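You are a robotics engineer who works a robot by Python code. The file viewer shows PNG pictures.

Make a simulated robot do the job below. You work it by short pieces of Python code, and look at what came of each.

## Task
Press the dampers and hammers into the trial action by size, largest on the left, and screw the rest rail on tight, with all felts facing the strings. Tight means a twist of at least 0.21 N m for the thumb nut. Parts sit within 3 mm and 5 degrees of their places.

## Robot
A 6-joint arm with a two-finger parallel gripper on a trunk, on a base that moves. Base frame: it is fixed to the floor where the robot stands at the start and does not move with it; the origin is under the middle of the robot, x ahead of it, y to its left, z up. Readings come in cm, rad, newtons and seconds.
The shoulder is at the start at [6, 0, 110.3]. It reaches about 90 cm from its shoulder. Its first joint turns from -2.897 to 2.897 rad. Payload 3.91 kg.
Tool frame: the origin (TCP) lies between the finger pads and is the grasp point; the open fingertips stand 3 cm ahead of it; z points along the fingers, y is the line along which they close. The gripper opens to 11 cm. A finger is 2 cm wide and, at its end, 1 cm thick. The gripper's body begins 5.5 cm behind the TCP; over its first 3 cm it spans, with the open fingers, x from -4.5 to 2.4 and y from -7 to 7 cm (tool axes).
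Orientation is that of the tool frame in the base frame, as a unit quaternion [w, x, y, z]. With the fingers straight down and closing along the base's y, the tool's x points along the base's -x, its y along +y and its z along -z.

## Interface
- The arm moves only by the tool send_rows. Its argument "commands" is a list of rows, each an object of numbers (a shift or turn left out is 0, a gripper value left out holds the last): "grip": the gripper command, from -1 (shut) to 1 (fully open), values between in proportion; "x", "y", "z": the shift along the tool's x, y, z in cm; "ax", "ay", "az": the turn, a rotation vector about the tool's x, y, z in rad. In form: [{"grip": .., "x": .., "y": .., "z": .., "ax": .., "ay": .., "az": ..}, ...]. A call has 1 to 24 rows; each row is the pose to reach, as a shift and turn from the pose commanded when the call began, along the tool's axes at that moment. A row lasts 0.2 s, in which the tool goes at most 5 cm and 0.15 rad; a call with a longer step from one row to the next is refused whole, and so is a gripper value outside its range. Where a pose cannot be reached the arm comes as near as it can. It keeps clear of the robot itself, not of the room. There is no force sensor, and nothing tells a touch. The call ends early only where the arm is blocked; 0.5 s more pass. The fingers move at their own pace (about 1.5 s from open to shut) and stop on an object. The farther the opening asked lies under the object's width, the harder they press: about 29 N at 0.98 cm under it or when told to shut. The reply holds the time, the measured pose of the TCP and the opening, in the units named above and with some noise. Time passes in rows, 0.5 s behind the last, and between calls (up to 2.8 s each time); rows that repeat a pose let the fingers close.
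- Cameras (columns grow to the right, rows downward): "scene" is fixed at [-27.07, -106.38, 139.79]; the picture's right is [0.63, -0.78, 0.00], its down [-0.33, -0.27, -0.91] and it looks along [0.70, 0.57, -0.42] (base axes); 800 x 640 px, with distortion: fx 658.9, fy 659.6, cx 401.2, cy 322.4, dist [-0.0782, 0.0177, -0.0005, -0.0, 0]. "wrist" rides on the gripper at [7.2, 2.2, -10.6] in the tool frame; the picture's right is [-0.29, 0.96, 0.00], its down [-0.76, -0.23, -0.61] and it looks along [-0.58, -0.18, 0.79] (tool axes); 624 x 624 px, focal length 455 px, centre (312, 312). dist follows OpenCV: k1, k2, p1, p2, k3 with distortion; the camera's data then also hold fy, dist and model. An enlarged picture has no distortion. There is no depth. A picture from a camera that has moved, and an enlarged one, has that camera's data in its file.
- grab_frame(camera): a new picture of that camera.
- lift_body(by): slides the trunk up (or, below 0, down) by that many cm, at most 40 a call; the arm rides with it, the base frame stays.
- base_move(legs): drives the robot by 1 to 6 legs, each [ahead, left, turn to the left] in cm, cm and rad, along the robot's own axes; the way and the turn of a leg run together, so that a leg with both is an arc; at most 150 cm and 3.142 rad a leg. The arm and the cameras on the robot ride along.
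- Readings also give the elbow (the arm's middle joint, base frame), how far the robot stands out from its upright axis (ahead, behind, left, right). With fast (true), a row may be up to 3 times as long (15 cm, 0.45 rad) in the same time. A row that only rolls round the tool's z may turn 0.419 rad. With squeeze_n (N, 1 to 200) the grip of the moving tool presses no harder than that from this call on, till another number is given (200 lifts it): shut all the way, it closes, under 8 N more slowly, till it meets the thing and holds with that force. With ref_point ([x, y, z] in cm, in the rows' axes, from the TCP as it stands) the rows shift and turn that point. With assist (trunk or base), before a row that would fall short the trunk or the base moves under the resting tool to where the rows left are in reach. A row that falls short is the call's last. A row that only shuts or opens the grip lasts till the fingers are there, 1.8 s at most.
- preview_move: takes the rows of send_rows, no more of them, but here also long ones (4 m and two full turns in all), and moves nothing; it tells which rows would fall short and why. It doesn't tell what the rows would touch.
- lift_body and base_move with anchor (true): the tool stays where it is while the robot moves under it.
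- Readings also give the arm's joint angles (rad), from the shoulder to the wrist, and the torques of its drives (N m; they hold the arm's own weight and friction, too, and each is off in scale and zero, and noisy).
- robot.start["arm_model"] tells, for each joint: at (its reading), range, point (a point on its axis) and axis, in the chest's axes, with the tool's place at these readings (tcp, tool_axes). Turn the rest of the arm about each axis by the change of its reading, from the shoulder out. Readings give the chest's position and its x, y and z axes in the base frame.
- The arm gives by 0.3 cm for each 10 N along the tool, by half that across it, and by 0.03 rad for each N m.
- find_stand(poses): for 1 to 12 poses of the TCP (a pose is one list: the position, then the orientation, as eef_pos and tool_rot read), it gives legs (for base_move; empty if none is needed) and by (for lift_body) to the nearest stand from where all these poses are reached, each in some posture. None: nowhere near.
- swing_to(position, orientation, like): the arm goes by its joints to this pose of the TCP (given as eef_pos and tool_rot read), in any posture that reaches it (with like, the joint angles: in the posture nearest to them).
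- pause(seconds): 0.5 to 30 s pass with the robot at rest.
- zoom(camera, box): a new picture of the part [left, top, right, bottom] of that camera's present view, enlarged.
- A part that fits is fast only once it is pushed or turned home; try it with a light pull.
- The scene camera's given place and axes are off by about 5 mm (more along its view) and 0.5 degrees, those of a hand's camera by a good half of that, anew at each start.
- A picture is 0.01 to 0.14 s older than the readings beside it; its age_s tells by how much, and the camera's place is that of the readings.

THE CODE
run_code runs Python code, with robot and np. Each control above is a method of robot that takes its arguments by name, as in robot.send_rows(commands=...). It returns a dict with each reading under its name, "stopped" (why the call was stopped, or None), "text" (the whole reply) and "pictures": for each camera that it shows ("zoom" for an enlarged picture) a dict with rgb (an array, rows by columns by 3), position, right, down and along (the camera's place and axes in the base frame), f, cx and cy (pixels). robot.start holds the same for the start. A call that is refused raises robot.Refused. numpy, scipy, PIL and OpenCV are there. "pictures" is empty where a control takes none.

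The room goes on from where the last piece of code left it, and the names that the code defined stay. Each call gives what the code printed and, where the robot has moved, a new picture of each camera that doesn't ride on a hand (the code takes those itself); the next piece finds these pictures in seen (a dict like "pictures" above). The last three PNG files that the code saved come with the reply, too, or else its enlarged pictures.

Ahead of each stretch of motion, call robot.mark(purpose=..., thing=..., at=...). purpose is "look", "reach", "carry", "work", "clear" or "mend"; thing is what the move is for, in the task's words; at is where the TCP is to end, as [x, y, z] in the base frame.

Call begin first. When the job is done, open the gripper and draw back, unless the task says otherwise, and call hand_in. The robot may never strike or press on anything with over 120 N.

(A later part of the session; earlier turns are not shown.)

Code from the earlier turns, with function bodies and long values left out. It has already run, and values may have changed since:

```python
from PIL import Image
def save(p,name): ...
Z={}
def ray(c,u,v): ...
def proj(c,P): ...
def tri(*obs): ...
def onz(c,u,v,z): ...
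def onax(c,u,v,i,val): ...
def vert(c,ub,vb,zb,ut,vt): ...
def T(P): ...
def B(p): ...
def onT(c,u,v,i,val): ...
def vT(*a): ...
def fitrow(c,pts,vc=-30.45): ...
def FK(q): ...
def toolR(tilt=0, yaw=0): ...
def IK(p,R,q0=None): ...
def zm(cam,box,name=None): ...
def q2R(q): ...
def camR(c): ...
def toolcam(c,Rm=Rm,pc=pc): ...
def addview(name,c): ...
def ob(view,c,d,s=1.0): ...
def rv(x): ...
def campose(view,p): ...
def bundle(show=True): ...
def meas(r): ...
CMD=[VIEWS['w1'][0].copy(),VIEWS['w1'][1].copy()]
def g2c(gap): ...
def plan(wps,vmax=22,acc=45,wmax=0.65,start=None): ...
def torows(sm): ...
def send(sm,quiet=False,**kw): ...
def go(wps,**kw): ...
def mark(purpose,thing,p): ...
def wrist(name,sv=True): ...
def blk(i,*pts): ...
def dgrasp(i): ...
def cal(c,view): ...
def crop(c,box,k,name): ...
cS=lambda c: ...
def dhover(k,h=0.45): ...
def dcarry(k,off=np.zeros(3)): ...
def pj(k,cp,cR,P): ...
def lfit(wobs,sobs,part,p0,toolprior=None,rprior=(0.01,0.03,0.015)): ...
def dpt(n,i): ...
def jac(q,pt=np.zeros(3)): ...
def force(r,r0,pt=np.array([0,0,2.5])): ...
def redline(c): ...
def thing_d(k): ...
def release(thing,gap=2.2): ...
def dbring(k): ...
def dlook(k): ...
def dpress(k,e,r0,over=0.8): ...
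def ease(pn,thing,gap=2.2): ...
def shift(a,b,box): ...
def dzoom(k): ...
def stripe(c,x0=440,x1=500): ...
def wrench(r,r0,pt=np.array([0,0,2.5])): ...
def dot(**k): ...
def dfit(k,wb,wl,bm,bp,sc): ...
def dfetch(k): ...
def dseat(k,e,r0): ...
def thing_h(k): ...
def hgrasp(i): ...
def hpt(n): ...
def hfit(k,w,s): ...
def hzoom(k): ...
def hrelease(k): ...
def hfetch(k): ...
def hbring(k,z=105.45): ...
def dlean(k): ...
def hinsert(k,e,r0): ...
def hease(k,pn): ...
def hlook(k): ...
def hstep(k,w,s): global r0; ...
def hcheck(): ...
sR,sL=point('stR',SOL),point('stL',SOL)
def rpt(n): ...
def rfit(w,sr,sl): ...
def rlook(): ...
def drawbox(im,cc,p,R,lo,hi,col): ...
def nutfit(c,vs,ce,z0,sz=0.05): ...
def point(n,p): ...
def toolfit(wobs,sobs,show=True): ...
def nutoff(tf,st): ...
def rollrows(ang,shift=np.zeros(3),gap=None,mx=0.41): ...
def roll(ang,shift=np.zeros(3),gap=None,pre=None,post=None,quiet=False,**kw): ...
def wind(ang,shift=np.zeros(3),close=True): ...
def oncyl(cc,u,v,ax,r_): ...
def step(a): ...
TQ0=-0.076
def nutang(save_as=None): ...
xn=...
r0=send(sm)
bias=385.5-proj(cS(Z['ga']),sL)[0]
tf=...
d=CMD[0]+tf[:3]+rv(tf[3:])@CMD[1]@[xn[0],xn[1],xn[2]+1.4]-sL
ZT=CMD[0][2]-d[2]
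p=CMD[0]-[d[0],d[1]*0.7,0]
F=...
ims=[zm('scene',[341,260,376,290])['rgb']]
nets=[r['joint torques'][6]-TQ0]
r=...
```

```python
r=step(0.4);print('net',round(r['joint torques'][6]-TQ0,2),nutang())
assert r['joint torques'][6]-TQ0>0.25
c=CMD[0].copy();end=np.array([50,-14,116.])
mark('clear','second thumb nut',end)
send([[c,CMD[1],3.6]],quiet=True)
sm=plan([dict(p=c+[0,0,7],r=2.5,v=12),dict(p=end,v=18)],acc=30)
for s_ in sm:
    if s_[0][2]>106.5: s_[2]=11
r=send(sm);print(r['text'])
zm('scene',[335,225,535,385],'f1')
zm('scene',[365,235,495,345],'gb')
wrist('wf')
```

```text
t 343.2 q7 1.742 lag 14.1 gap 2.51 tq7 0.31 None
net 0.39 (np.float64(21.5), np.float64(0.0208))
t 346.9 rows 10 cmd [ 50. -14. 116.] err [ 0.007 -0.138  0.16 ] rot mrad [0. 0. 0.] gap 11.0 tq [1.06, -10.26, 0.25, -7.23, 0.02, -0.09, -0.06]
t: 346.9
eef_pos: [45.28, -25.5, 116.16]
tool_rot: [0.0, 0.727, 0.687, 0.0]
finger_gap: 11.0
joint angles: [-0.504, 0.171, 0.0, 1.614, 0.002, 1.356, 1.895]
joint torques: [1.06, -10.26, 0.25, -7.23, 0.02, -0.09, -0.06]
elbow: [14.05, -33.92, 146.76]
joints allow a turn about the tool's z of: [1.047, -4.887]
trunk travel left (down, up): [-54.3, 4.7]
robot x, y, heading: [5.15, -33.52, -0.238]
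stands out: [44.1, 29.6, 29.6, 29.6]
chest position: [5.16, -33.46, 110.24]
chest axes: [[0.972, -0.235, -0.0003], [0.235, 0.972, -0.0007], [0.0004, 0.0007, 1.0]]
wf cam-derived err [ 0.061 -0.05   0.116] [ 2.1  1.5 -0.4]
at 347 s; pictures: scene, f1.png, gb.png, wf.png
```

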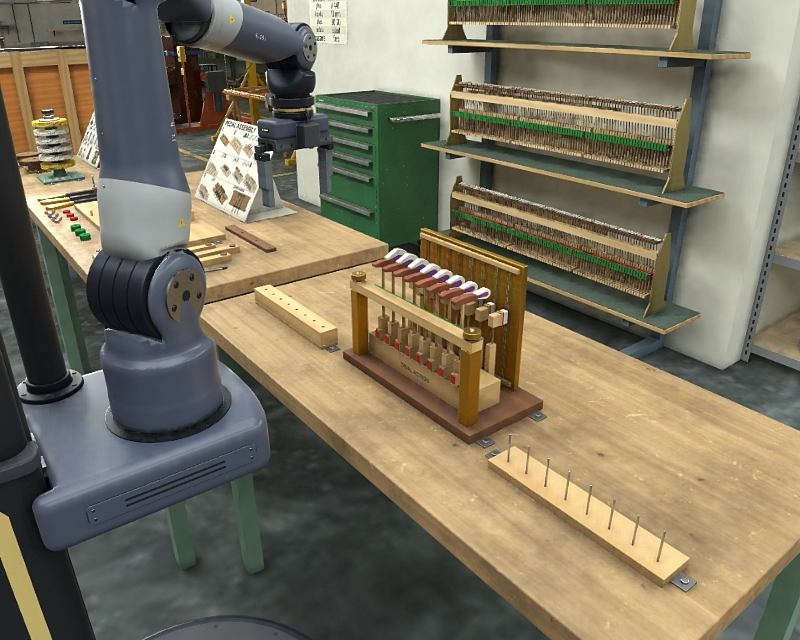

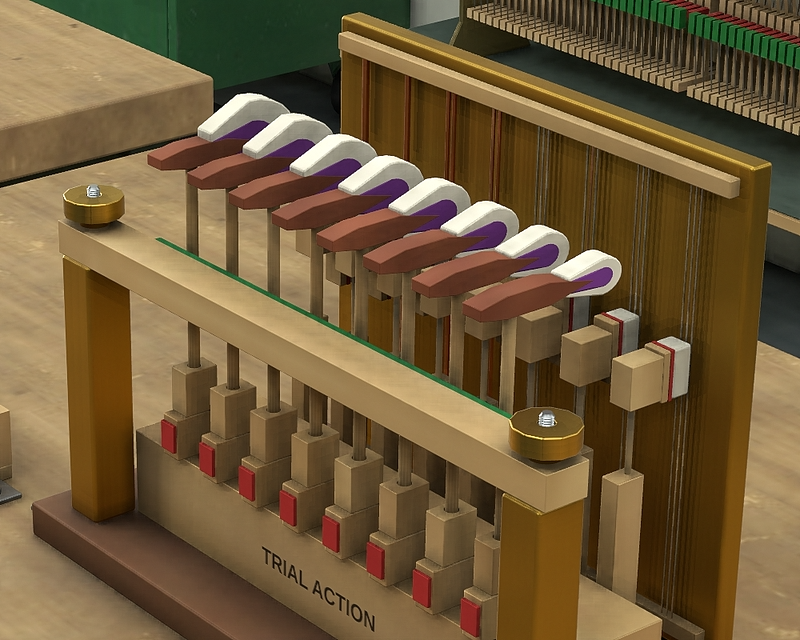

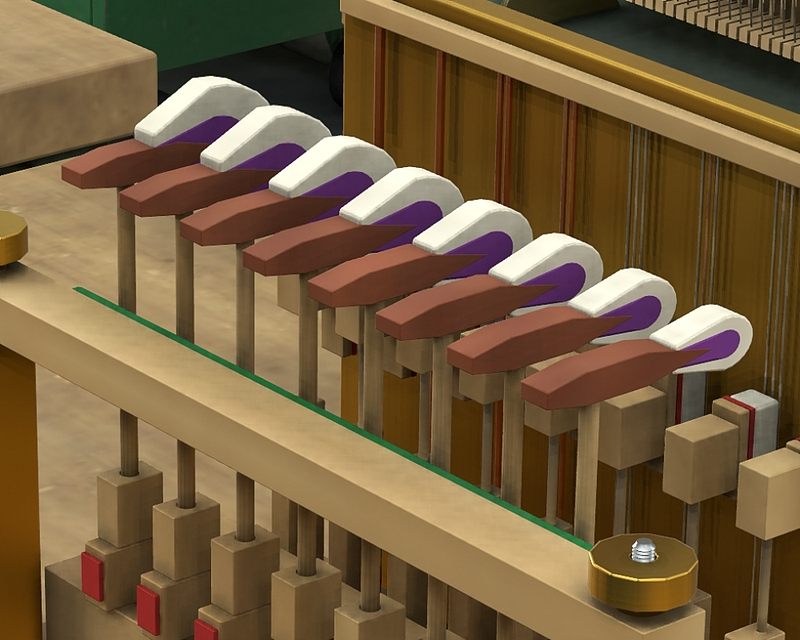

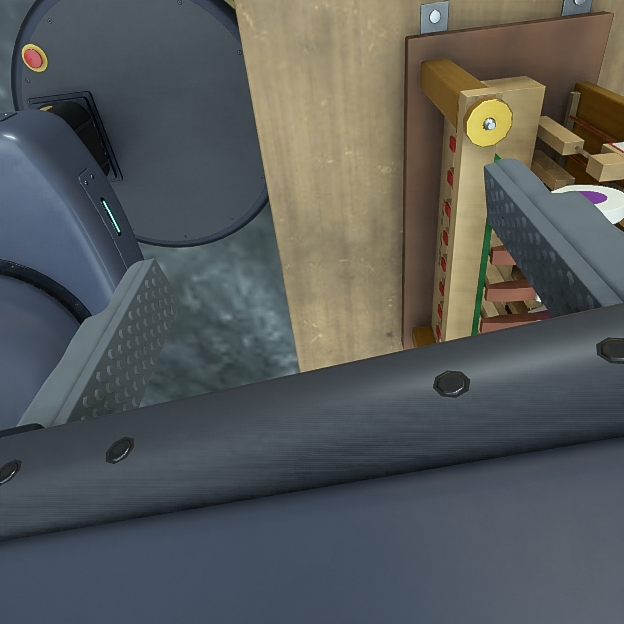

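```python
a=zm('scene',[341,262,376,297]);b=zm('scene',[454,320,489,355])
Image.fromarray(np.concatenate([a['rgb'],b['rgb']],1)).save('nutsf.png')
zm('scene',[400,270,515,345],'damf')
for k in (6,7): print(k,dlean(k))
```

```text
6 (33, np.float64(-0.0045), np.float64(1.587), np.float64(0.0045))
7 (60, np.float64(-0.0017), np.float64(1.586), np.float64(0.0034))
at 347 s; pictures: nutsf.png, damf.png
```

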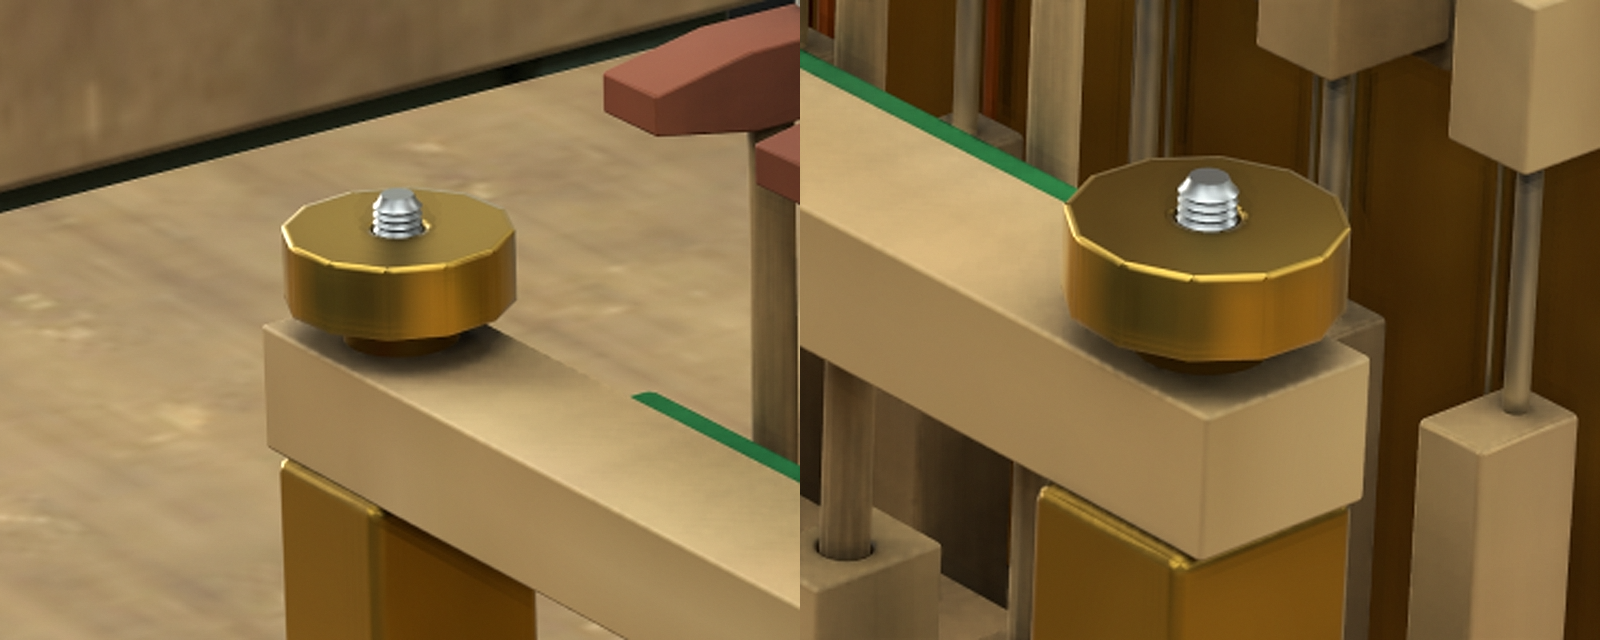

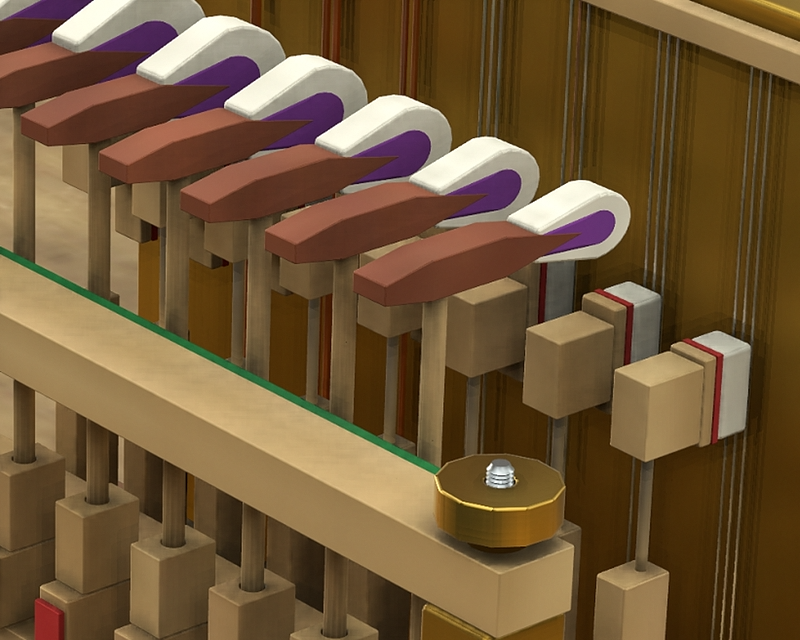

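Request:
hand_in()

```text
Handed in.
```

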